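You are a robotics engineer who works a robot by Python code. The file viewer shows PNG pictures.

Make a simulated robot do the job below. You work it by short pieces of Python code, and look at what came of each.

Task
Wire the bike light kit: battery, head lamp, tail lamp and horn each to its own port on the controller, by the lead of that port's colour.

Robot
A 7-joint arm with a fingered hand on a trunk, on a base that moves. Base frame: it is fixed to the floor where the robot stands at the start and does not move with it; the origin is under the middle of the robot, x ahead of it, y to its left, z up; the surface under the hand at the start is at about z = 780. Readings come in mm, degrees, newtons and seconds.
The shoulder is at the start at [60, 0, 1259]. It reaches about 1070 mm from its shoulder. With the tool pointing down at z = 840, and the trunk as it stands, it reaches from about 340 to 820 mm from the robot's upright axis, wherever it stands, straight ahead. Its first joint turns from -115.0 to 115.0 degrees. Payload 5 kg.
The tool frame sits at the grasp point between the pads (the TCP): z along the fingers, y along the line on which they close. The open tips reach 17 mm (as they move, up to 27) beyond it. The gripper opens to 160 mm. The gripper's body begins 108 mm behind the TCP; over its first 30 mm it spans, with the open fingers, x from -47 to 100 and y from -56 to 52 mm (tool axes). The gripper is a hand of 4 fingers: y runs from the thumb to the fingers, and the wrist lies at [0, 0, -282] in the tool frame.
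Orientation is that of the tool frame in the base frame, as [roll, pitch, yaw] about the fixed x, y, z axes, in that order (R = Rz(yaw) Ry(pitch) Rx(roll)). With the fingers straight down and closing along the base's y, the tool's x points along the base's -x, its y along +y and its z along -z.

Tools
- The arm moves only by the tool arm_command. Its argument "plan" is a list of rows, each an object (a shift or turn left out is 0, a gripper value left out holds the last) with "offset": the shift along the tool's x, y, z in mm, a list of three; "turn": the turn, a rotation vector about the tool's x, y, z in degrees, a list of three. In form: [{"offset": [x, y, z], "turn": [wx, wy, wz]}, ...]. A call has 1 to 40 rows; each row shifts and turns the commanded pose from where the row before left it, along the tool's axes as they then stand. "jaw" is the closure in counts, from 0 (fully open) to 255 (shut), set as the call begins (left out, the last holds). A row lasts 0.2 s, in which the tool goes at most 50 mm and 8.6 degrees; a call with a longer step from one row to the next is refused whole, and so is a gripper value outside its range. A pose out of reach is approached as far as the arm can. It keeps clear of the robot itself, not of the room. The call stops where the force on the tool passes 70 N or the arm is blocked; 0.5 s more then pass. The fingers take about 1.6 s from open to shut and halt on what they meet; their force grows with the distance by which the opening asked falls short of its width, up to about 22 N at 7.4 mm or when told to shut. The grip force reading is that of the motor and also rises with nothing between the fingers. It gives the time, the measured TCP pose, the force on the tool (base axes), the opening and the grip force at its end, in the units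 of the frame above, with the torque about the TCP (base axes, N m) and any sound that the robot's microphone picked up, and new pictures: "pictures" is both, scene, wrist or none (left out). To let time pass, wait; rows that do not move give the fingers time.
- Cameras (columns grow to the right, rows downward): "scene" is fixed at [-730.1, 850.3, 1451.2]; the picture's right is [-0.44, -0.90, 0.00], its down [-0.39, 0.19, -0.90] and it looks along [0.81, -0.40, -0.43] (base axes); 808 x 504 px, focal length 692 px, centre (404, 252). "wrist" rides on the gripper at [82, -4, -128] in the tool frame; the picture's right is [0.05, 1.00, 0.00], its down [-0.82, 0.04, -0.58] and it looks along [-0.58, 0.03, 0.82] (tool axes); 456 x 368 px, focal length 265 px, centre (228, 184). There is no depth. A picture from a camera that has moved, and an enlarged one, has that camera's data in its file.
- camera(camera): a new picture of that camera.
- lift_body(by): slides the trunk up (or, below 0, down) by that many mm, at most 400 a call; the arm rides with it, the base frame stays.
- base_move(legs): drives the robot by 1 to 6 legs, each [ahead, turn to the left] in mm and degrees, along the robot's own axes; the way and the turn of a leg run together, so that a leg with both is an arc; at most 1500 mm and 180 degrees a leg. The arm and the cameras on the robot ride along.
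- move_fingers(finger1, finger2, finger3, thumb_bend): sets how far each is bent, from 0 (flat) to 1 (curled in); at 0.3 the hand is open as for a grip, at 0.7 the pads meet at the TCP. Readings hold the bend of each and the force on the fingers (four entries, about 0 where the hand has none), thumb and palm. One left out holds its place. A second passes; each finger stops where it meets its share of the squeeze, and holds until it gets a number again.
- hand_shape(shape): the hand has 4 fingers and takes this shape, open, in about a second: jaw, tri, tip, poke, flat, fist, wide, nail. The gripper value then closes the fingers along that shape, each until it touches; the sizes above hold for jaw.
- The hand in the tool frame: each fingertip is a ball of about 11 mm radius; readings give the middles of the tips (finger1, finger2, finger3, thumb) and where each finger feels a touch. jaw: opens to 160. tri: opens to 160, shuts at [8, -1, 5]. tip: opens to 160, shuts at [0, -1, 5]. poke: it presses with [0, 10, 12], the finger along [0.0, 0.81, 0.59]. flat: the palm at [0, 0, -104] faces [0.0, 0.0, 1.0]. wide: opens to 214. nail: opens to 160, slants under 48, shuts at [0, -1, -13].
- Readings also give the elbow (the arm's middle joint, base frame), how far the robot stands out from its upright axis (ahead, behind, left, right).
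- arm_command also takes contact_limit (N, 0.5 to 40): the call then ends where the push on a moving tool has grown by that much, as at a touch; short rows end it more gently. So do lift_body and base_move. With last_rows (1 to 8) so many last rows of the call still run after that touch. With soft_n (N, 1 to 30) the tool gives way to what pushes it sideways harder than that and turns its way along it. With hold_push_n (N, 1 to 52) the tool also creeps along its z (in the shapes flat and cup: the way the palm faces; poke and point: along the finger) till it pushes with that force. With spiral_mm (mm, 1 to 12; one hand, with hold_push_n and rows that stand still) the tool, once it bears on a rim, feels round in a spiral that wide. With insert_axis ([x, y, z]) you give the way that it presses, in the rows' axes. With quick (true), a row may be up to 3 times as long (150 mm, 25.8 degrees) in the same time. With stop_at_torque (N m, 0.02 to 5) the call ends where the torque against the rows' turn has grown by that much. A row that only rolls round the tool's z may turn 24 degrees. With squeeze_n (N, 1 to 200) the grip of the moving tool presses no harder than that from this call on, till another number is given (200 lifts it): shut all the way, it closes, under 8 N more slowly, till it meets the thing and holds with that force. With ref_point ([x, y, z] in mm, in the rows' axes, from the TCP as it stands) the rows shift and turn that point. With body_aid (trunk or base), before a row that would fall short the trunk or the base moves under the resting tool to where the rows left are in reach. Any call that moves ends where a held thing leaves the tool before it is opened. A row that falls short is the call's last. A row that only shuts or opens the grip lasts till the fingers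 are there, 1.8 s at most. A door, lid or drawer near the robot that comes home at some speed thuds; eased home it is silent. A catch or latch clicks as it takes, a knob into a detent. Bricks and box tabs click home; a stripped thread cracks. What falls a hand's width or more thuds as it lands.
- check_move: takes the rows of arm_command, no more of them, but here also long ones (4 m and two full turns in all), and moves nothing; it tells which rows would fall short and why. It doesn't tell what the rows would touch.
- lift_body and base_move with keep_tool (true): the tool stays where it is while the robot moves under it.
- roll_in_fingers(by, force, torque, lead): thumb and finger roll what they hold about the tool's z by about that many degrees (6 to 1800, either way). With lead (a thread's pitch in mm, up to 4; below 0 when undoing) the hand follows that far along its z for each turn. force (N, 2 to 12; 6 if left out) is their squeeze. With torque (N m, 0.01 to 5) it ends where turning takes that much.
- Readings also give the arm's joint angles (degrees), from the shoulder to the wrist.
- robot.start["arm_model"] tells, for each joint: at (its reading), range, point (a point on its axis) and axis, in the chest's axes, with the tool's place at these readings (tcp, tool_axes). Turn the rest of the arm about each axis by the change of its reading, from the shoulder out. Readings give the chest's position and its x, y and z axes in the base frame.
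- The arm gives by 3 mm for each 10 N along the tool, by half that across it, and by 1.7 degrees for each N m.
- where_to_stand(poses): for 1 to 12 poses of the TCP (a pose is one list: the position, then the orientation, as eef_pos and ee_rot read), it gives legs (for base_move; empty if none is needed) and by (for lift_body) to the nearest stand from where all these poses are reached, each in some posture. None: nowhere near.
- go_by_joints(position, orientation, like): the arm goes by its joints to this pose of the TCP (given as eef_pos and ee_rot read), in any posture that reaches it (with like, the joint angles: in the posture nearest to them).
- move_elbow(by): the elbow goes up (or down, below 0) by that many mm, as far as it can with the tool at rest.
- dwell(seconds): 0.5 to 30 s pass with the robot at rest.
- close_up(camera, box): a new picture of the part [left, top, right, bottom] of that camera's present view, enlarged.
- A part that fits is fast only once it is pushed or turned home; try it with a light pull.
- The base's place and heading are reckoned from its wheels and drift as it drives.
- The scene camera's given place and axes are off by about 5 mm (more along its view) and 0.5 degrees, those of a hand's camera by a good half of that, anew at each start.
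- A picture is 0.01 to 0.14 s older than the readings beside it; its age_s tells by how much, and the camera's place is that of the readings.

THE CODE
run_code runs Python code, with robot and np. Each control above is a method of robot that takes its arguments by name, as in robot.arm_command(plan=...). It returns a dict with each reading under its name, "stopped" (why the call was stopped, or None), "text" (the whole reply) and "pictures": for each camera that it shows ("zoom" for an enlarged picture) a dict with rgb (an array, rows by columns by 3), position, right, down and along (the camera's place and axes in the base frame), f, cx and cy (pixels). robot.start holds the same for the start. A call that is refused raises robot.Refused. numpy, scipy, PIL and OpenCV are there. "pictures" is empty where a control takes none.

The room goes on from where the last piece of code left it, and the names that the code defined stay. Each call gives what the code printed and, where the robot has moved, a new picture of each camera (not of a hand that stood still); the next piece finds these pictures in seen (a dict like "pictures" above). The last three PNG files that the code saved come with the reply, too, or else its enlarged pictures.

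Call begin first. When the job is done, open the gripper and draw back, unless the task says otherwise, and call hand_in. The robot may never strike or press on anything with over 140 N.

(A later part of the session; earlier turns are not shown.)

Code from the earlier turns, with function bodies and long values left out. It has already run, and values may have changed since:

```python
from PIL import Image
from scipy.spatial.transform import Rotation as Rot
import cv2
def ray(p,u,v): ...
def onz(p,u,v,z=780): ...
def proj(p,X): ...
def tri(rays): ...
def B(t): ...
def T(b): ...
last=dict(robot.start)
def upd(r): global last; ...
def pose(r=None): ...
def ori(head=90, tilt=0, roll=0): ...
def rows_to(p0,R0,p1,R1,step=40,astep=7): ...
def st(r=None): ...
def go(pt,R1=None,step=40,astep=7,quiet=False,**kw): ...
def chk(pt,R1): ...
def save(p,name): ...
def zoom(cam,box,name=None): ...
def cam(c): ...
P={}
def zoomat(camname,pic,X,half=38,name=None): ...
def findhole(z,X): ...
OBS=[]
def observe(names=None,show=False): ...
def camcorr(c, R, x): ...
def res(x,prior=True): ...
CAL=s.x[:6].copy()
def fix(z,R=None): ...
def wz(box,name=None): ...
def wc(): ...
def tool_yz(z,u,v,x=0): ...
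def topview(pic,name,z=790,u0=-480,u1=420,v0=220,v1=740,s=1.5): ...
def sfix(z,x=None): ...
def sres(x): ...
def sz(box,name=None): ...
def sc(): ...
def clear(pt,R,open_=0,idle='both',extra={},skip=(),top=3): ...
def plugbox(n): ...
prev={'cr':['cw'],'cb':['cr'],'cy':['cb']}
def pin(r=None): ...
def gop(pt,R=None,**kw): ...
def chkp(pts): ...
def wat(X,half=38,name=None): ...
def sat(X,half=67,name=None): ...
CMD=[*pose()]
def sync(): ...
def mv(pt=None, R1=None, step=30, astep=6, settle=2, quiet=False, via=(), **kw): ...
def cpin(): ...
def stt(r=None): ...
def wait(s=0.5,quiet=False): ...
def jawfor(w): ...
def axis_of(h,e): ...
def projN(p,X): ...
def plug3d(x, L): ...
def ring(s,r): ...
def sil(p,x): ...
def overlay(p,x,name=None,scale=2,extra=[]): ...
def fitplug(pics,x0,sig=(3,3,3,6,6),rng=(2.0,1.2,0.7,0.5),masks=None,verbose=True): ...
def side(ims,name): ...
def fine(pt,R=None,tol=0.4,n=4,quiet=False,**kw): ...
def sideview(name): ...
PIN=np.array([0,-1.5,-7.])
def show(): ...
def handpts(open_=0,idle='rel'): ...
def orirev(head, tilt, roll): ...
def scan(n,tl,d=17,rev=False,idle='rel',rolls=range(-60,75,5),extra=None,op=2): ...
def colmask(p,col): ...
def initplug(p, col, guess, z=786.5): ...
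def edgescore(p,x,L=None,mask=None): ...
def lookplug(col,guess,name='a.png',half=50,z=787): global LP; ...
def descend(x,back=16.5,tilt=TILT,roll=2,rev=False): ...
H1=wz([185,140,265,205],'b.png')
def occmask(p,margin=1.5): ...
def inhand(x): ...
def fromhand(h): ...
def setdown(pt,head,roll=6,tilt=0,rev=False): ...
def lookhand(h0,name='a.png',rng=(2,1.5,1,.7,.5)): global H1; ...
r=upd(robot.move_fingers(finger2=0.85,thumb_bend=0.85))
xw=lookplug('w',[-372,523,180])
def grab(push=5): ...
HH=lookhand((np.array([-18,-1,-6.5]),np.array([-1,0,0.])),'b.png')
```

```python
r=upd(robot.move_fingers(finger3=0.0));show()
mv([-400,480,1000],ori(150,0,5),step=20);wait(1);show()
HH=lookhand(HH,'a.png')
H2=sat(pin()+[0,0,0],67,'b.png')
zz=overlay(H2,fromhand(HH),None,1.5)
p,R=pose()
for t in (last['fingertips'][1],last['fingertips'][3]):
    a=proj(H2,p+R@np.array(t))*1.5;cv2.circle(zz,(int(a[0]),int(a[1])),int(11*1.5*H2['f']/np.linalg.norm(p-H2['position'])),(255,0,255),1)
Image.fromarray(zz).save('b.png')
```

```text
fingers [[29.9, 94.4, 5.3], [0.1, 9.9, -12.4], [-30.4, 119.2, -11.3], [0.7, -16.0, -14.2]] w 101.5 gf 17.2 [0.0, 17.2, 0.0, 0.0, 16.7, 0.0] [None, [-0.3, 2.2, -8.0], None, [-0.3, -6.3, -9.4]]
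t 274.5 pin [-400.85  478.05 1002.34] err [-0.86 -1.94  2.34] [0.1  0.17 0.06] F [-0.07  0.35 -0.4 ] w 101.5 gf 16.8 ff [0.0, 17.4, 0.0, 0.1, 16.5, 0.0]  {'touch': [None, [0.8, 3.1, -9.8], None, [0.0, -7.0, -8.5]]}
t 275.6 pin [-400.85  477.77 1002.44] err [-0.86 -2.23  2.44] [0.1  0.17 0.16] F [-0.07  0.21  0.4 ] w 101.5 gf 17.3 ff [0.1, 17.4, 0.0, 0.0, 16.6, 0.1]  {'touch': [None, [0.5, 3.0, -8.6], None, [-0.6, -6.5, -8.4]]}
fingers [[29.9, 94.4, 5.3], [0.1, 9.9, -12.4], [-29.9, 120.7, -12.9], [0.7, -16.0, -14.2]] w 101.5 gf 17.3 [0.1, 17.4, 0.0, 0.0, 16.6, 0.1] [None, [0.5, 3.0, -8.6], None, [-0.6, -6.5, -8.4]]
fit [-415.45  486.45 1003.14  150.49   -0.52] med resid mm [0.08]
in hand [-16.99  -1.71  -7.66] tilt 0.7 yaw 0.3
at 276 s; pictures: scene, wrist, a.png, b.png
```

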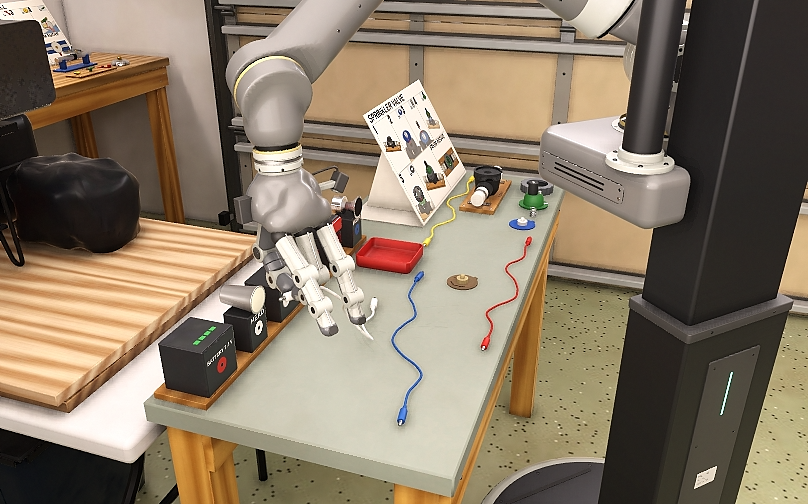

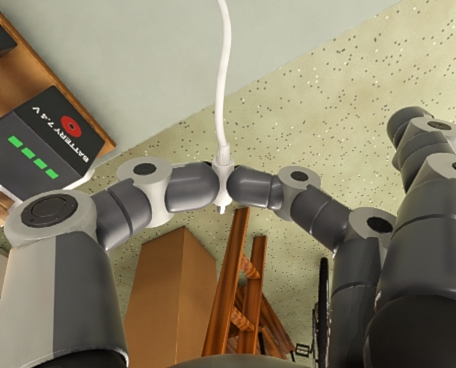

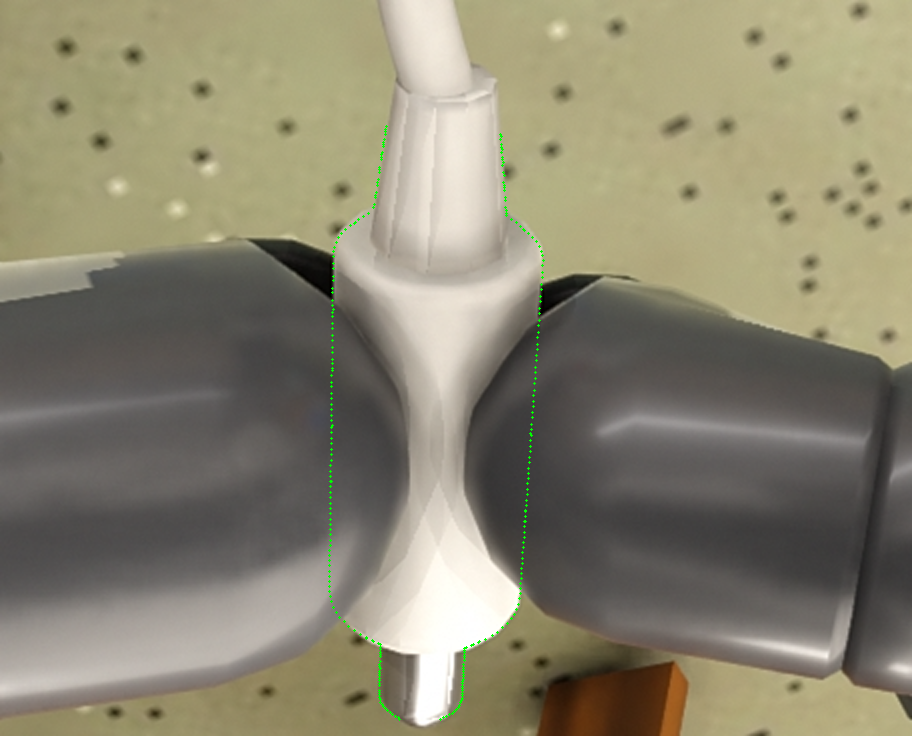

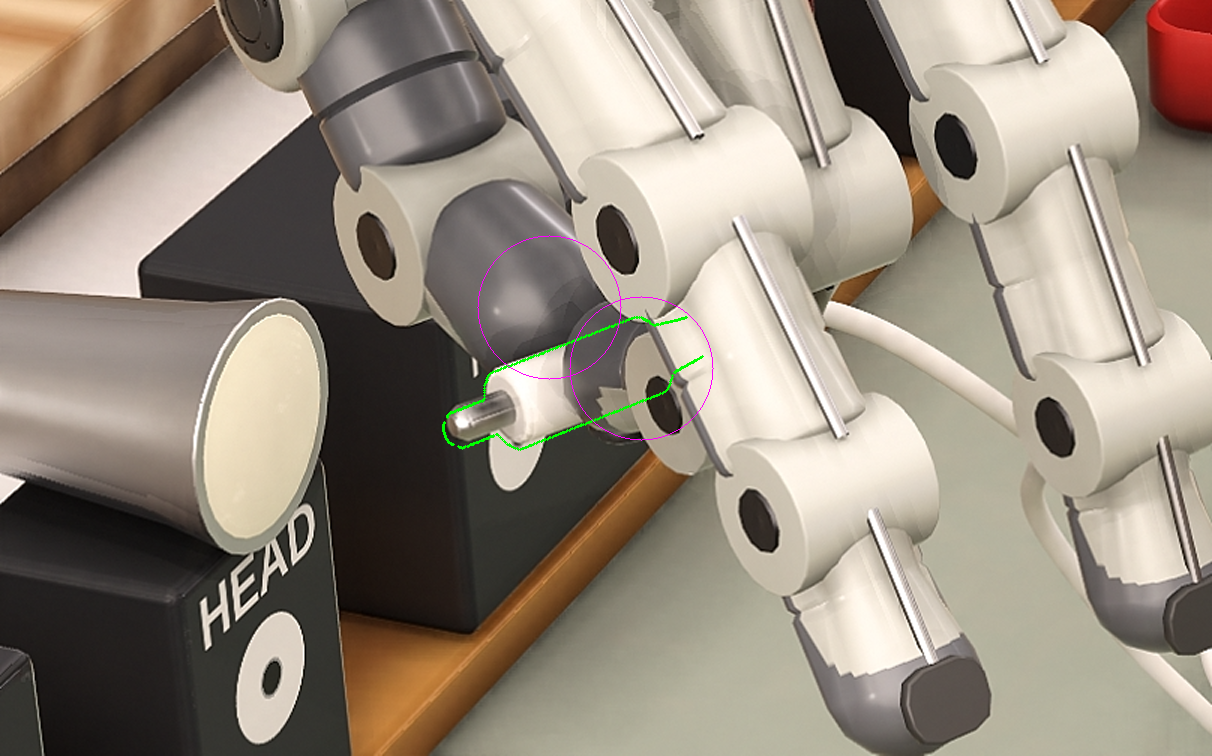

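```python
def camtool(c,p,R):
    C=np.column_stack([c['right'],c['down'],c['along']]);return R.T@(c['position']-p),Rot.from_matrix(R.T@C).as_euler('xyz',degrees=True)
lp=None
for o in OBS:
    if lp is not None and np.allclose(lp,o['p']):continue
    lp=o['p'];print(*camtool(o['cam'],o['p'],o['R']))
for i in range(3):
    c=cam('wrist');print(*camtool(c,*pose()));wait(0.5)
```

```text
[  81.77   -5.37 -128.52] [-35.22   0.02  87.03]
[  83.3    -4.16 -128.45] [-35.42  -0.02  87.05]
[  80.83   -3.5  -127.2 ] [-35.23   0.04  87.04]
[  82.02   -4.05 -126.48] [-35.32   0.05  86.9 ]
[  81.58   -4.41 -127.88] [-35.33  -0.02  87.05]
[  81.21   -5.88 -128.74] [-35.24   0.03  86.99]
[  80.99   -4.94 -127.78] [-35.28   0.11  86.95]
[  81.5    -5.58 -127.27] [-35.2   -0.15  87.1 ]
[  81.21   -4.15 -128.57] [-35.16   0.04  87.07]
[  80.15   -4.03 -127.62] [-35.28   0.13  87.04]
[  81.22   -3.93 -127.27] [-35.46   0.06  86.97]
[  81.5    -3.79 -128.54] [-35.15   0.02  87.17]
[  82.2    -5.29 -128.04] [-35.16  -0.08  87.01]
t 276.1 pin [-400.85  477.77 1002.44] err [-0.86 -2.23  2.44] [0.1  0.17 0.16] F [ 0.92 -0.06  0.2 ] w 101.5 gf 17.1 ff [0.0, 17.4, 0.1, 0.0, 16.5, 0.1]  {'touch': [None, [-0.5, 2.6, -8.9], None, [0.0, -7.2, -9.5]]}
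[  82.2    -5.29 -128.04] [-35.16  -0.08  87.01]
t 276.6 pin [-400.85  477.77 1002.44] err [-0.86 -2.23  2.44] [0.1  0.17 0.16] F [ 1.13  0.3  -0.9 ] w 101.5 gf 17.5 ff [0.0, 17.3, 0.1, 0.0, 16.4, 0.0]  {'touch': [None, [0.0, 3.2, -9.1], None, [0.3, -6.7, -9.5]]}
[  82.2    -5.29 -128.04] [-35.16  -0.08  87.01]
t 277.1 pin [-400.92  477.84 1002.44] err [-0.93 -2.16  2.44] [0.1  0.17 0.16] F [-0.01  0.85  0.8 ] w 101.5 gf 16.4 ff [0.0, 17.4, 0.0, 0.1, 16.5, 0.1]  {'touch': [None, [-0.1, 2.5, -9.4], None, [0.2, -6.4, -9.1]]}
at 277 s; pictures: scene, wrist
```

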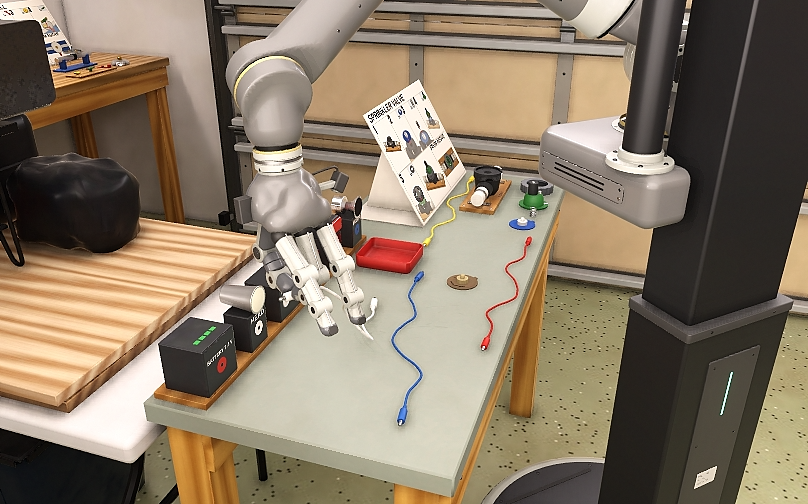

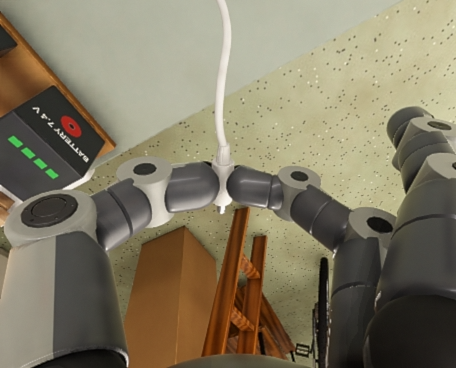

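```python
cs=[camtool(o['cam'],o['p'],o['R']) for o in OBS]
C0p=np.mean([c[0] for c in cs],0);C0R=Rot.from_euler('xyz',np.mean([c[1] for c in cs],0),degrees=True).as_matrix()
CTp=C0p+CAL[:3];CTR=C0R@Rot.from_rotvec(CAL[3:]).as_matrix()
def cpose(p):
    C=np.column_stack([p['right'],p['down'],p['along']]);R=C@CTR.T;return p['position']-R@CTp,R
def inhand(x,pic):
    p,R=cpose(pic);return R.T@(B(x[:3])-p),R.T@axis_of(x[3],x[4])
def fromhand(h,pic=None):
    p,R=pose() if pic is None else cpose(pic);a=T(R@h[1]);return np.array([*T(p+R@h[0]),np.degrees(np.arctan2(a[1],a[0]))%360,np.degrees(np.arcsin(a[2]))])
def occmask(p,margin=1.5,pp=None):
    pts,rs,nm=handpts(0,'both');pp,R=cpose(p)
    k=np.array([n in('f2','th') for n in nm]);pts,rs=pts[k],rs[k]
    extra=np.array([[x,y,-1.5] for x in(-4,0,4) for y in(-16,-12,9,13)]);
    pts=np.vstack([pts,extra]);rs=np.concatenate([rs,np.full(len(extra),3.0)])
    W=pp+pts@R.T;z=(W-p['position'])@p['along'];k=z>30
    q=projN(p,W[k]);rr=(rs[k]+margin)*p['f']/z[k]
    return lambda L,qq:(np.linalg.norm(qq[:,None]-q[None],axis=2)>rr[None]).all(1)
def lookhand(h0,name='a.png',search=True):
    global H1
    H1=wz([183,135,267,215])
    x0=fromhand(h0,H1);m1=occmask(H1);best=(-1,x0)
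    if search:
        f=edgescore(H1,x0,mask=m1)
        for dx in np.arange(-4,4.1,0.5):
            for dy in np.arange(-2.4,2.6,0.4):
                for dt in (-6,-3,0,3,6):
                    Rr=Rot.from_euler('y',dt,degrees=True).as_matrix();c=np.array([0,0,h0[0][2]])
                    x=fromhand((c+Rr@(h0[0]+[dx,dy,0]-c),Rr@h0[1]),H1);s_=f(x)
                    if s_>best[0]:best=(s_,x)
    x=fitplug([H1],best[1],sig=(1.5,1.5,1.5,6,6),rng=(1,.7,.5),masks=[occmask(H1,0.8)],verbose=False)
    h=inhand(x,H1);print('in hand',h[0],'tip',h[0]+9.5*h[1],'tilt',np.degrees(np.arcsin(h[1][2])).round(1),'yaw',np.degrees(np.arcsin(h[1][1])).round(1))
    overlay(H1,x,name);return h
HH=lookhand(HH)
def tippose(tip,R,h=None):
    h=h or HH
    return np.array(tip,float)+T(R@(PIN-h[0]-9.5*h[1]))
def portpre(n,s,R): return tippose(T(P[n])+[0,-s,0],R)
r=upd(robot.move_fingers(finger3=0.53));wait(2.5,True);show()
RI=ori(90,2,8)
mv(portpre('cw',45,RI),RI,step=20,via=[([-280,470,930],ori(120,0,8)),([-160,500,870],RI)]);wait();show()
print(last['joint angles'])
zoom('wrist',[170,130,290,290],'b.png');
```

```text
in hand [-18.08  -0.76  -7.6 ] tip [-27.58  -0.72  -7.52] tilt 0.5 yaw 0.2
fingers [[29.9, 94.4, 5.3], [0.1, 9.9, -12.4], [-30.0, 81.9, 8.3], [0.7, -16.0, -14.2]] w 101.5 gf 17.2 [0.1, 17.4, 0.0, 0.0, 16.5, 0.0] [None, [0.4, 3.2, -9.0], None, [0.5, -6.1, -8.8]]
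t 285.0 pin [-147.81  565.51  830.81] err [ 0.58 -0.16  1.82] [ 0.02  0.1  -0.06] F [ 0.55  1.28 -0.1 ] w 101.6 gf 18.0 ff [0.0, 17.8, 0.0, 0.0, 18.5, 0.0]  {'touch': [None, [-0.3, 2.9, -7.2], None, [0.4, -6.9, -8.2]]}
t 285.5 pin [-147.81  565.51  830.81] err [ 0.58 -0.16  1.82] [ 0.02  0.1  -0.06] F [ 0.35 -0.07 -0.8 ] w 101.6 gf 18.1 ff [0.1, 17.9, 0.0, 0.0, 18.6, 0.0]  {'touch': [None, [0.2, 3.2, -7.0], None, [0.3, -6.7, -8.4]]}
fingers [[29.9, 94.4, 5.3], [0.1, 9.9, -12.4], [-30.0, 81.9, 8.3], [0.7, -16.0, -14.2]] w 101.6 gf 18.1 [0.1, 17.9, 0.0, 0.0, 18.6, 0.0] [None, [0.2, 3.2, -7.0], None, [0.3, -6.7, -8.4]]
[-42.0, 58.6, 23.5, 101.1, -40.2, 26.0, -55.4]
at 286 s; pictures: scene, wrist, a.png, b.png
```

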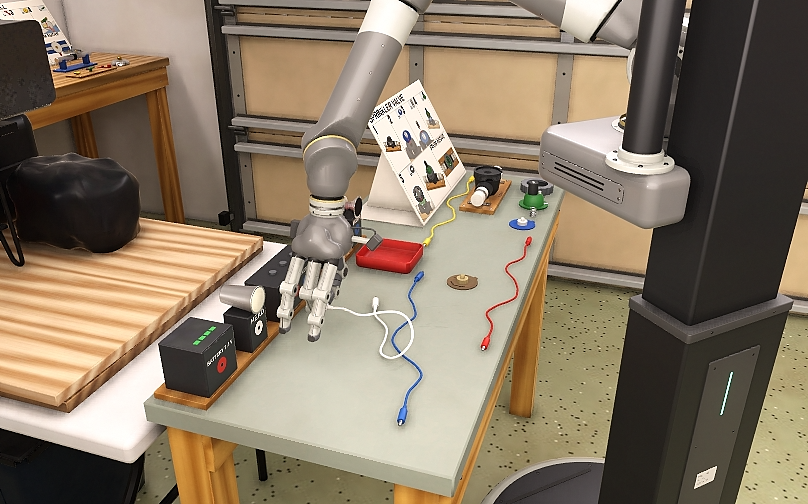

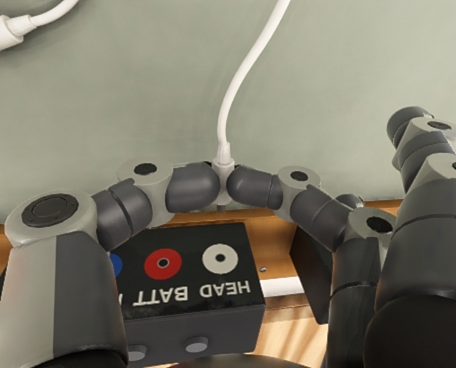

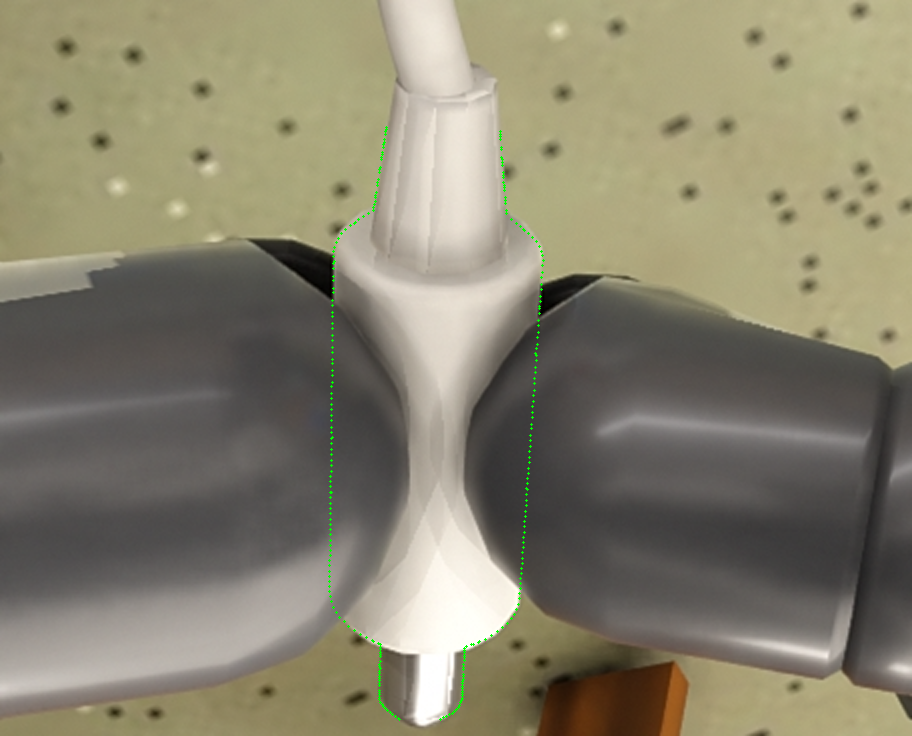

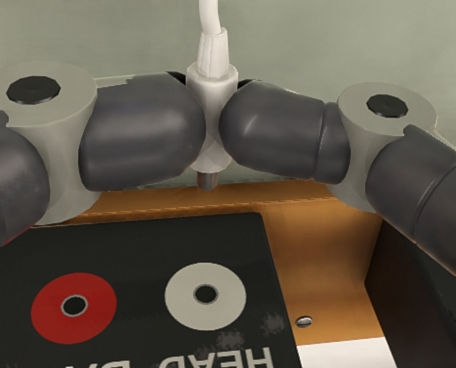

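```python
r=upd(robot.move_fingers(finger3=0.53));show();print(r['bend'])
wait(1,True);show();print(last['bend'])
HH=lookhand(HH)
```

```text
fingers [[29.9, 94.4, 5.3], [0.1, 9.9, -12.4], [-29.9, 63.3, 11.4], [0.7, -16.0, -14.2]] w 101.6 gf 18.4 [0.0, 18.0, 0.0, 0.1, 18.8, 0.1] [None, [-1.0, 3.1, -7.6], None, [-0.1, -7.5, -8.3]]
[0.27, 0.74, 0.43, 0.86]
fingers [[29.9, 94.4, 5.3], [-0.1, 9.3, -11.0], [-30.1, 61.4, 11.5], [0.4, -12.4, -15.5]] w 98.8 gf 15.4 [0.0, 14.9, 0.0, 0.0, 15.9, 0.0] [None, [-3.9, 2.8, -1.6], None, [-3.4, -9.2, -2.1]]
[0.27, 0.75, 0.44, 0.58]
in hand [-17.76  -2.95  -5.02] tip [-27.25  -3.1   -5.32] tilt -1.8 yaw -0.9
at 287 s; pictures: scene, wrist, a.png
```

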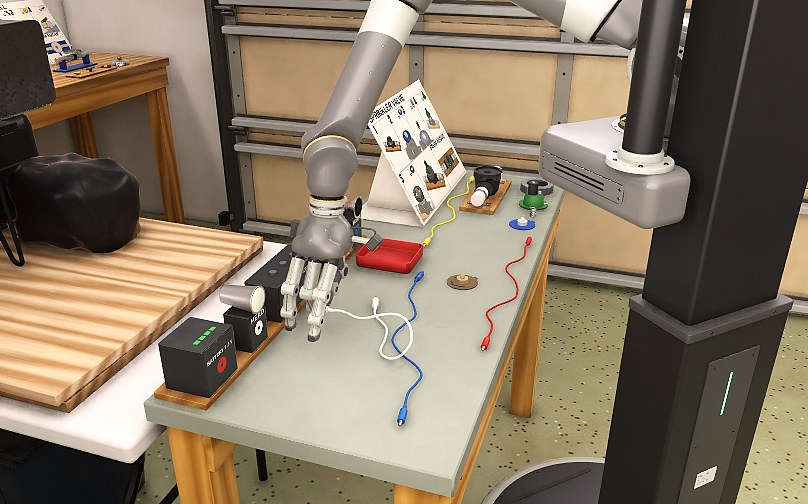

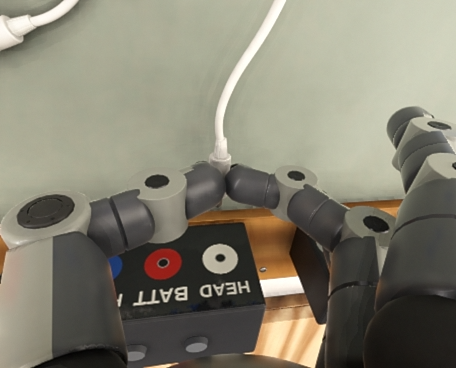

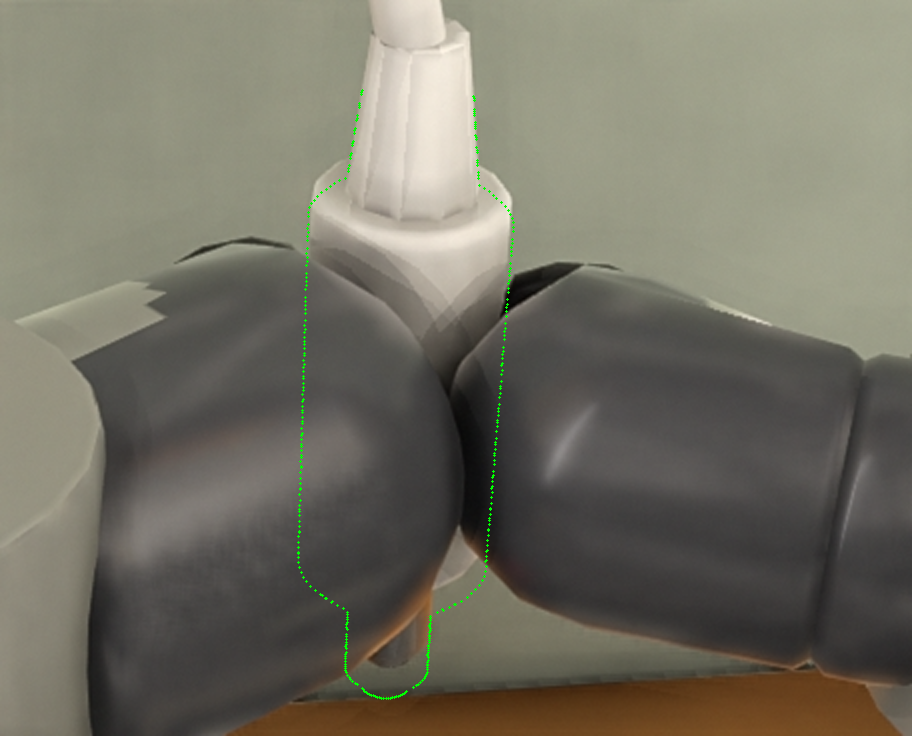

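```python
mv([-165,530,803],ori(95,0,22),step=12);show()
r=mv(cpin()+[0,0,-12],step=1.5,contact_limit=2,settle=0);show()
mv(jaw=jawfor(24),settle=8,quiet=True);show()
mv(cpin()+[0,0,25],step=10,quiet=True);sync()
mv([-165,530,838],ori(95,0,0.5));wait(0.5)
xw=lookplug('w',[-165,530,95])
```

```text
t 289.1 pin [-164.98  529.84  806.14] err [0. 0. 0.] [0. 0. 0.] F [-0.2  -0.64  0.5 ] w 97.8 gf 0.1 ff [0.0, 0.1, 0.1, 0.0, 0.1, 0.0] STOP: stopped in row 6: the held thing left the tool; the commanded pose is now the measured one 
fingers [[29.9, 94.4, 5.3], [-0.7, 4.8, -14.1], [-29.5, 54.4, 8.9], [0.1, -11.7, -13.7]] w 97.8 gf 0.1 [0.0, 0.1, 0.1, 0.0, 0.1, 0.0] None
t 291.2 pin [-166.33  530.04  793.34] err [-1.35  0.2  -0.8 ] [0. 0. 0.] F [ 0.22 -0.63 -0.3 ] w 97.7 gf 0.1 ff [0.0, 0.1, 0.0, 0.0, 0.0, 0.1]  
fingers [[29.9, 94.4, 5.3], [-0.6, 6.1, -12.4], [-30.1, 45.0, 5.9], [0.4, -10.7, -16.0]] w 97.7 gf 0.1 [0.0, 0.1, 0.0, 0.0, 0.0, 0.1] None
nail [[30.1, 125.6, -15.2], [-0.5, 23.4, -12.5], [-30.3, 122.8, -13.3], [0.2, -23.5, -14.0]] w 24.1 gf 0.1 [0.0, 0.1, 0.1, 0.0, 9.4, 0.0] [None, None, None, [-0.3, -52.0, -8.1]]
t 296.9 pin [-161.22  527.35  838.19] err [ 3.78 -2.65  0.19] [-0.    0.   -0.24] F [-0.29  0.42  0.9 ] w 25.1 gf 0.0 ff [0.0, 0.0, 0.0, 0.0, 0.0, 0.1]  
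t 297.4 pin [-162.66  527.9   836.69] err [ 2.36 -2.1  -1.31] [ 0.01 -0.1  -0.14] F [-0.43  0.28  1.2 ] w 25.1 gf 0.0 ff [0.1, 0.0, 0.1, 0.0, 0.1, 0.1]  
code37:12: RuntimeWarning: invalid value encountered in scalar divide
  return (np.sqrt(np.linalg.norm(a,axis=1))*w).sum()/w.sum()
init [-209.63  591.51  787.     65.      0.  ] (-1,)
Traceback (most recent call last):
  File "code52", line 7, in <module>
    xw=lookplug('w',[-165,530,95])
  File "code37", line 25, in lookplug
    x=fitplug([p],best[1],sig=(3,3,0.5,6,0.7),rng=(1.0,.7,.5))
                  ~~~~^^^
IndexError: tuple index out of range
at 297 s; pictures: scene, wrist, 421_zoom.png
```

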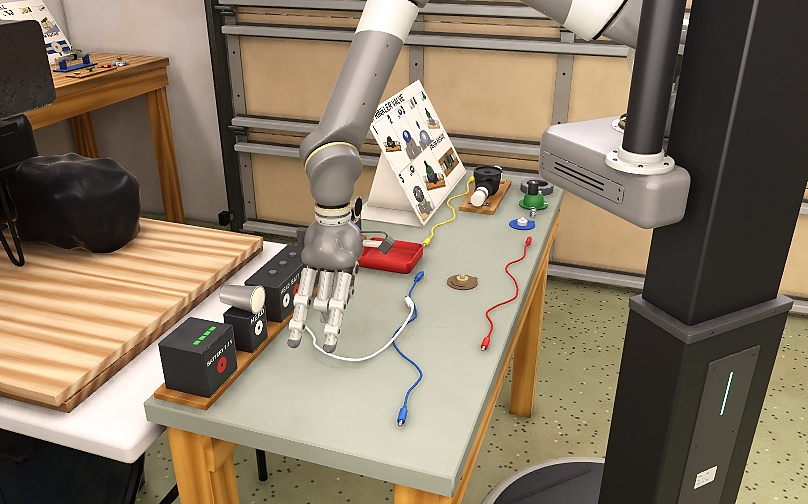

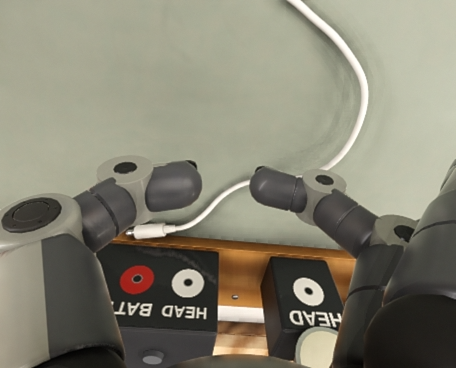

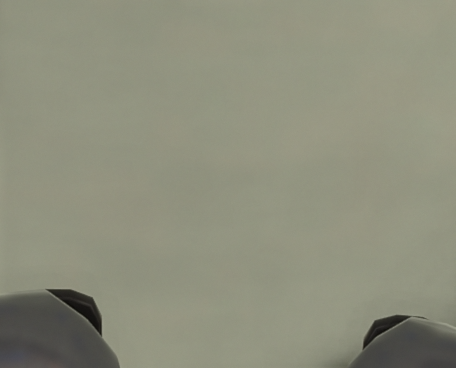

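```python
mv([-130,520,1060],ori(90,-20,0),via=[([-165,530,930],None)],jaw=0);wait(1)
A3=wc();topview(A3,'a.png',z=785,u0=-440,u1=260,v0=280,v1=700,s=1.8)
sz([230,230,480,440],'b.png');
```

```text
t 299.8 pin [-129.27  517.86 1060.09] err [ 0.75 -2.11  0.08] [ 0.3  -0.09  0.29] F [-0.43  0.7  -0.2 ] w 158.7 gf 0.0 ff [0.0, 0.1, 0.0, 0.1, 0.0, 0.0]  
t 300.8 pin [-129.11  517.72 1060.09] err [ 0.89 -2.25  0.08] [0.3  0.09 0.23] F [ 0.36 -0.49  0.6 ] w 158.7 gf 0.1 ff [0.1, 0.1, 0.0, 0.0, 0.0, 0.0]
at 301 s; pictures: scene, wrist, a.png, b.png
```

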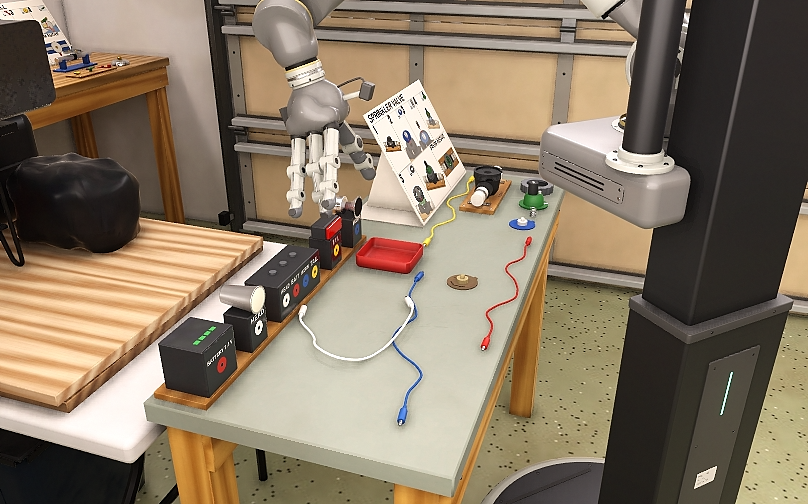

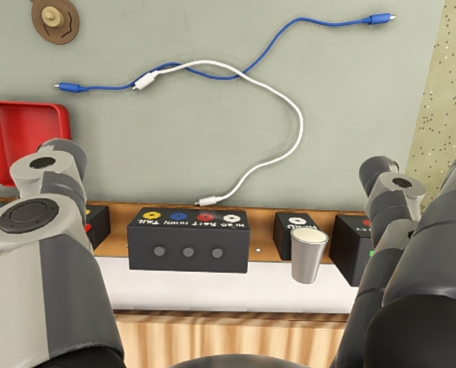

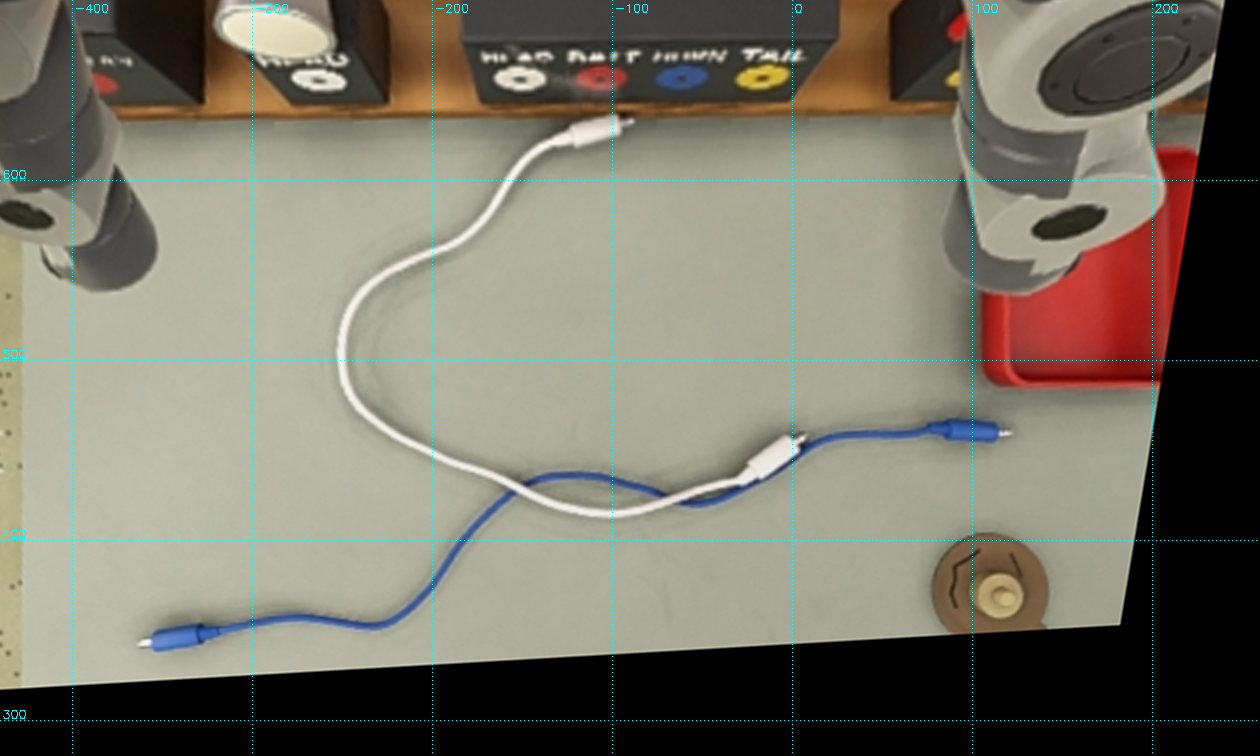

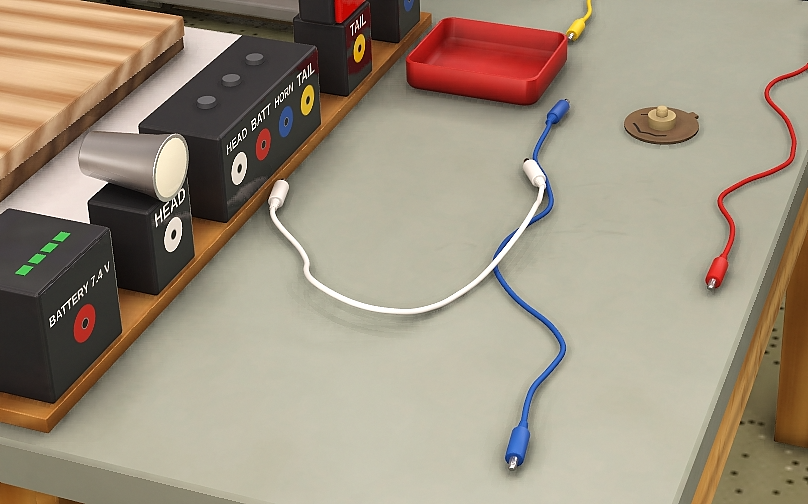

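```python
def handpts(open_=0,idle='both'):
    o=open_
    ch=[('f2',[([0,13+o,-12.5],11),([0,39+o*.95,-20.5],11.5),([0,62+o*.6,-56],12.5),([0,38,-108],13)]),
        ('th',[([0,-17-o,-14],12),([0,-43-o*.95,-21],13.3),([0,-68-o*.6,-56.5],15),([0,-36,-108],15)])]
    for nm,x in(('f1',30),('f3',-30)):
        if idle in('both','sq'):ch.append((nm,[([x,95,4.5],11),([x,84,-19],11.5),([x,66,-55],12.5),([x,38,-108],13)]))
        if idle in('both','rel'):ch.append((nm,[([x,124,-14.5],11),([x,106,-32],11.5),([x,80,-63],12.5),([x,38,-108],13)]))
    ch.append(('palm',[([-22,28,-133],26),([25,28,-133],26),([15,-30,-133],27),([-15,-30,-133],27),([0,0,-160],40),([0,0,-200],32),([0,0,-290],50)]))
    ch.append(('palm',[([-41,0,-140],10),([-41,0,-165],10)]))
    ch.append(('cam',[([60,-4,-130],10),([88,-4,-130],20)]))
    pts=[];rs=[];nm_=[]
    for nm,c in ch:
        for (a,ra),(b,rb) in zip(c[:-1],c[1:]):
            for t in np.linspace(0,1,7):
                pts.append(np.array(a)*(1-t)+np.array(b)*t);rs.append(ra*(1-t)+rb*t);nm_.append(nm)
    return np.array(pts),np.array(rs),nm_
def scan(n,tl,d=17,rev=False,idle='both',rolls=range(-60,75,3),extra=None,op=3,zp=-12,skip=()):
    res_=[]
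    for rl in rolls:
        R=(orirev if rev else ori)(90,tl,rl);pt=T(P[n])+[0,-d,0]-T(R@[0,-1.5,zp])
        c=clear(pt,R,op,idle,extra={k:plugbox(k) for k in (prev.get(n,[]) if extra is None else extra)},top=1,skip=skip)[0];res_.append((c[0],rl,c[1],c[2]))
    return sorted(res_,reverse=True)[:2]
for n in ['dr','dw','cw','cr','cb','cy','dy','db']:
    for tl in (0,15,25,35,50):
        print(n,tl,scan(n,tl,zp=-7 if tl==0 else -12,rolls=range(-9,66,3)), ('notray',scan(n,tl,skip=('tray',),rolls=range(-9,66,3))[0]) if n in('dy','db') else '')
```

```text
dr 0 [(3.7, 12, 'bat', 'th'), (3.7, 9, 'bat', 'th')] 
dr 15 [(5.3, 30, 'bat', 'th'), (5.3, 27, 'bat', 'th')] 
dr 25 [(5.6, 36, 'bat', 'th'), (5.6, 33, 'bat', 'th')] 
dr 35 [(5.9, 36, 'bat', 'th'), (5.9, 33, 'bat', 'th')] 
dr 50 [(6.2, 36, 'bat', 'f2'), (6.2, 33, 'bat', 'f2')] 
dw 0 [(-7.4, 39, 'lamp3', 'f3'), (-9.1, 42, 'lamp4', 'f3')] 
dw 15 [(-6.6, 39, 'lamp3', 'f3'), (-6.8, 36, 'bat', 'f3')] 
dw 25 [(-3.1, 36, 'lamp2', 'f3'), (-4.3, 39, 'lamp3', 'f3')] 
dw 35 [(2.2, 36, 'lamp2', 'f3'), (0.2, 39, 'lamp2', 'f3')] 
dw 50 [(6.2, 39, 'board', 'th'), (6.2, 36, 'hbox', 'f2')] 
cw 0 [(-9.0, 48, 'lamp0', 'f3'), (-10.2, 51, 'ctl', 'palm')] 
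cw 15 [(-1.1, 51, 'lamp1', 'f3'), (-1.2, 54, 'board', 'th')] 
cw 25 [(0.7, 51, 'board', 'th'), (0.1, 54, 'board', 'th')] 
cw 35 [(2.6, 48, 'board', 'th'), (1.8, 51, 'board', 'th')] 
cw 50 [(4.4, 45, 'board', 'th'), (3.7, 48, 'board', 'th')] 
cr 0 [(2.0, 42, 'ctl', 'th'), (2.0, 39, 'ctl', 'th')] 
cr 15 [(5.4, 36, 'ctl', 'f3'), (5.2, 39, 'board', 'th')] 
cr 25 [(5.9, 36, 'ctl', 'th'), (5.8, 39, 'board', 'th')] 
cr 35 [(6.2, 39, 'ctl', 'th'), (6.2, 36, 'ctl', 'th')] 
cr 50 [(6.4, 39, 'ctl', 'f2'), (6.4, 36, 'ctl', 'f2')] 
cb 0 [(-3.6, 36, 'ctl', 'f3'), (-8.2, 33, 'ctl', 'f3')] 
cb 15 [(3.7, 42, 'board', 'th'), (3.3, 39, 'ctl', 'f3')] 
cb 25 [(5.8, 39, 'ctl', 'th'), (4.4, 42, 'board', 'th')] 
cb 35 [(6.1, 39, 'ctl', 'th'), (6.1, 36, 'ctl', 'th')] 
cb 50 [(6.3, 39, 'ctl', 'f2'), (6.3, 36, 'ctl', 'f2')] 
cy 0 [(-7.2, 36, 'tail', 'palm'), (-8.5, 33, 'ctl', 'f3')] 
cy 15 [(3.3, 42, 'board', 'th'), (3.0, 39, 'ctl', 'f3')] 
cy 25 [(5.5, 39, 'board', 'th'), (4.0, 42, 'board', 'th')] 
cy 35 [(5.9, 39, 'ctl', 'th'), (5.9, 36, 'ctl', 'th')] 
cy 50 [(6.1, 39, 'ctl', 'f2'), (6.1, 36, 'ctl', 'f2')] 
dy 0 [(-12.3, 30, 'ctl', 'f3'), (-13.2, 33, 'horn3', 'palm')] ('notray', (-14.6, 33, 'horn2', 'palm'))
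dy 15 [(-5.8, 33, 'tray', 'th'), (-7.2, 36, 'tray', 'th')] ('notray', (0.1, 48, 'tail', 'f3'))
dy 25 [(-5.1, 30, 'tray', 'th'), (-7.0, 33, 'tray', 'th')] ('notray', (1.6, 48, 'tail', 'f3'))
dy 35 [(-4.2, 27, 'tray', 'th'), (-6.3, 30, 'tray', 'th')] ('notray', (2.8, 48, 'board', 'th'))
dy 50 [(-3.6, 24, 'tray', 'th'), (-4.5, 21, 'ctl', 'f3')] ('notray', (4.9, 36, 'tail', 'f2'))
db 0 [(-18.7, 36, 'card11', 'palm'), (-19.0, 33, 'tail', 'f3')] ('notray', (-20.3, 36, 'card11', 'palm'))
db 15 [(-8.1, 45, 'horn3', 'f3'), (-8.9, 42, 'tail', 'f3')] ('notray', (-8.1, 45, 'horn3', 'f3'))
db 25 [(-5.7, 42, 'horn3', 'f3'), (-6.7, 45, 'horn3', 'f3')] ('notray', (-5.7, 42, 'horn3', 'f3'))
db 35 [(-1.6, 42, 'tray', 'th'), (-2.9, 45, 'tray', 'th')] ('notray', (-0.8, 42, 'horn2', 'f3'))
db 50 [(-1.4, 39, 'tray', 'th'), (-2.0, 36, 'tail', 'f3')] ('notray', (6.2, 42, 'horn2', 'f3'))
at 301 s; pictures: none, as the robot has not moved
```

```python
mv([-12,447,900],ori(35,0,0.5),jaw=jawfor(24),quiet=True)
mv([-12,447,838],ori(35,0,0.5));wait(1.5)
xw=lookplug('w',[-12,447,35],z=788)
sat([30,480,790],100,'b.png');
```

```text
t 304.8 pin [-11.56 445.27 835.79] err [ 0.47 -1.71 -2.21] [ 0.17 -0.25  0.16] F [ 0.36 -0.49  0.1 ] w 23.5 gf 0.0 ff [0.0, 0.0, 0.1, 0.1, 0.0, 0.1]  
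t 306.3 pin [-11.63 445.62 835.89] err [ 0.39 -1.36 -2.11] [ 0.17 -0.25  0.16] F [ 0.99  0.01 -0.7 ] w 23.5 gf 0.1 ff [0.1, 0.1, 0.0, 0.0, 0.0, 0.0]  
init [  1.14 457.89 788.    37.     0.  ] (np.float64(8.532669335450228), array([  0.71, 456.81, 788.  ,  35.  ,   0.  ]))
fit [  0.58 457.02 787.85  35.89  -0.98] med resid mm [0.07]
at 306 s; pictures: scene, wrist, a.png, b.png
```

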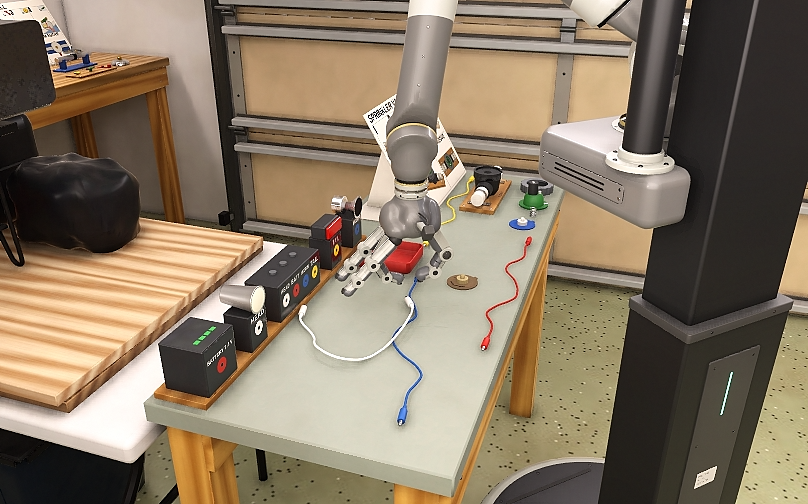

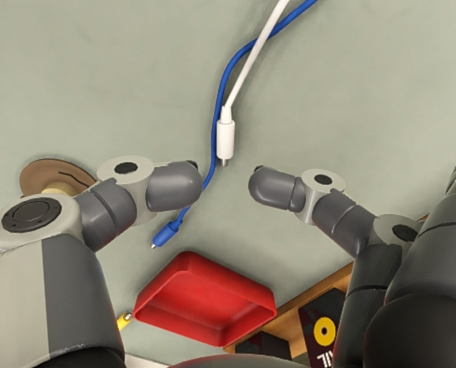

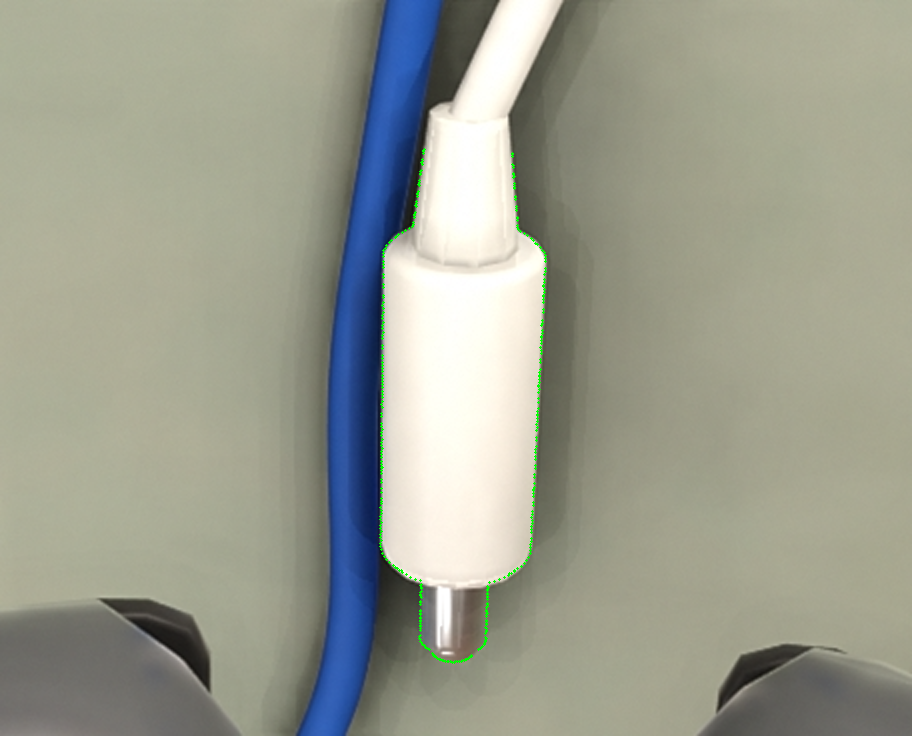

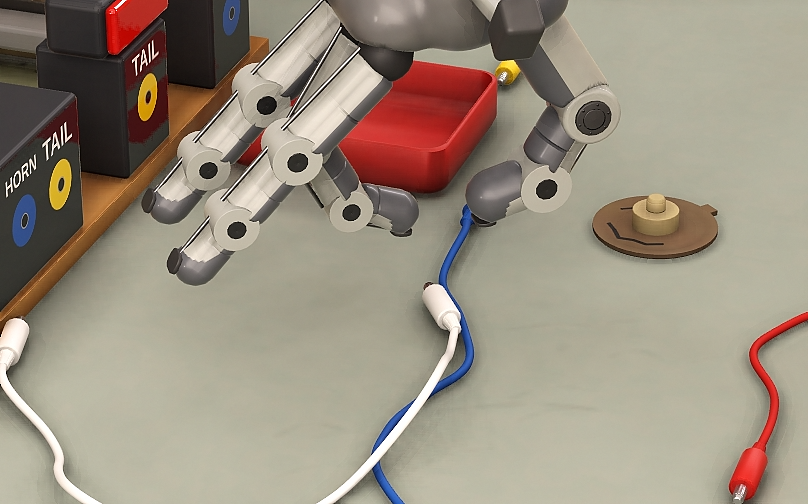

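```python
a=T(axis_of(xw[3],0));lft=np.array([-a[1],a[0],0]);g=xw[:3]-14*a
mv([g[0],g[1],803],step=10,quiet=True)
mv(cpin()+[*(g[:2]-pin()[:2]),791.8-pin()[2]],step=3);show()
mv(cpin()+lft*26,step=3);show()
mv(cpin()-lft*6,step=3,quiet=True)
mv(cpin()+[0,0,45],step=10,quiet=True);wait(1)
g2=g+lft*20
xw=lookplug('w',[g2[0],g2[1],40])
```

```text
t 308.9 pin [-10.13 450.16 793.49] err [ 1.33 -0.82 -0.53] [ 0.17 -0.25  0.16] F [-0.2  -0.64 -0.1 ] w 23.5 gf 0.0 ff [0.0, 0.0, 0.1, 0.0, 0.0, 0.0]  
nail [[30.3, 124.6, -14.5], [0.4, 21.6, -11.9], [-30.3, 124.7, -15.6], [0.4, -25.2, -14.1]] w 23.5 gf 0.0 [0.0, 0.0, 0.1, 0.0, 0.0, 0.0] None
t 311.2 pin [-25.14 470.57 794.59] err [ 1.55 -1.48  0.57] [ 0.17 -0.25  0.16] F [-0.14 -0.    1.4 ] w 23.6 gf 0.0 ff [0.1, 0.1, 0.1, 0.0, 0.3, 0.1]  
nail [[30.3, 124.6, -14.5], [0.4, 21.6, -11.9], [-30.3, 124.7, -15.6], [0.4, -25.2, -14.1]] w 23.6 gf 0.0 [0.1, 0.1, 0.1, 0.0, 0.3, 0.1] None
t 314.8 pin [-21.79 467.57 839.49] err [1.39 0.38 0.47] [ 0.17 -0.25  0.16] F [-0.06 -0.78 -0.5 ] w 23.6 gf 0.1 ff [0.1, 0.1, 0.1, 0.0, 0.1, 0.0]  
init [ -9.46 471.37 787.    34.     0.  ] (np.float64(7.655286366004033), array([ -9.87, 471.09, 787.  ,  34.  ,   0.  ]))
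fit [-10.18 471.09 786.86  34.79  -0.6 ] med resid mm [0.02]
at 315 s; pictures: scene, wrist, a.png
```

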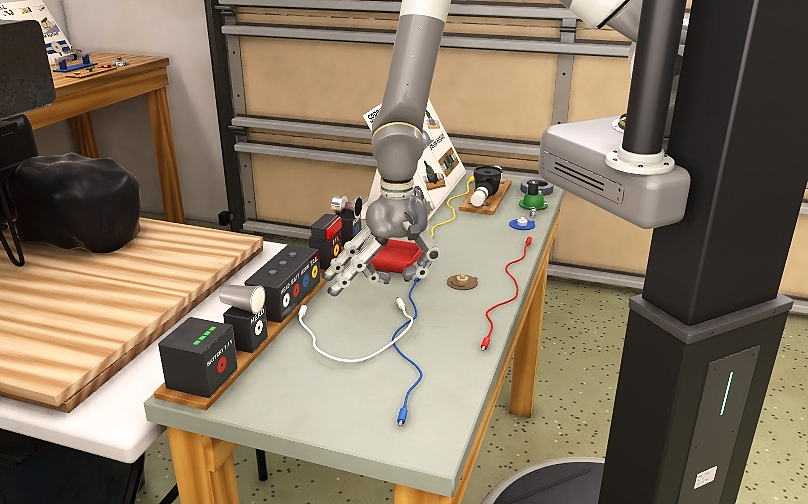

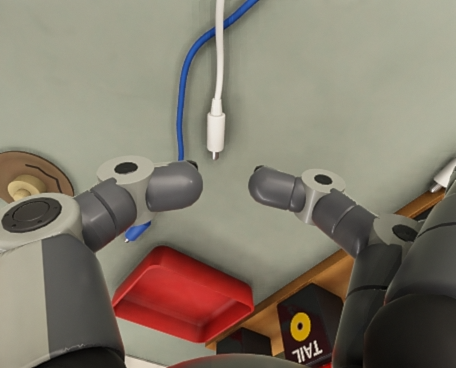

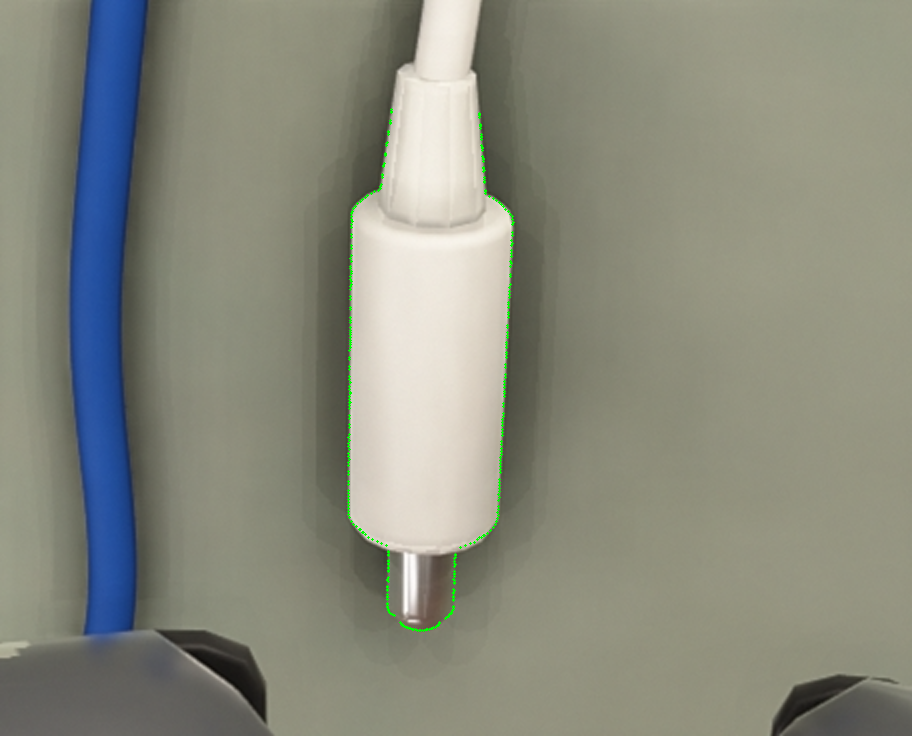

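```python
a=T(axis_of(xw[3],0));lft=np.array([-a[1],a[0],0]);g=xw[:3]-14*a
mv([g[0],g[1],803],step=10,quiet=True)
mv(cpin()+[*(g[:2]-pin()[:2]),792.3-pin()[2]],step=3,quiet=True)
mv(cpin()+lft*23,step=3);show()
mv(cpin()-lft*6,step=3,quiet=True)
mv(cpin()+[0,0,45],step=10,quiet=True);wait(1)
g2=g+lft*16
xw=lookplug('w',[g2[0],g2[1],36])
```

```text
t 319.7 pin [-35.34 484.31 790.69] err [0.71 1.44 0.47] [ 0.17 -0.25  0.16] F [ 0.3  -1.55 -0.1 ] w 23.6 gf 0.1 ff [0.0, 0.1, 0.0, 0.1, 0.1, 0.0]  
nail [[30.3, 124.6, -14.5], [0.4, 21.6, -11.9], [-30.3, 124.7, -15.6], [0.4, -25.2, -14.1]] w 23.6 gf 0.1 [0.0, 0.1, 0.0, 0.1, 0.1, 0.0] None
t 323.4 pin [-33.   477.55 834.99] err [-0.38 -0.39 -0.23] [ 0.17 -0.25  0.16] F [-0.35 -0.36  0.7 ] w 23.6 gf 0.2 ff [0.0, 0.1, 0.0, 0.0, 0.0, 0.0]  
init [-17.58 486.91 787.    40.     0.  ] (np.float64(7.642914335005355), array([-17.96, 486.59, 787.  ,  40.  ,   0.  ]))
fit [-17.9  486.59 786.18  39.58  -0.98] med resid mm [0.02]
at 323 s; pictures: scene, wrist, a.png
```

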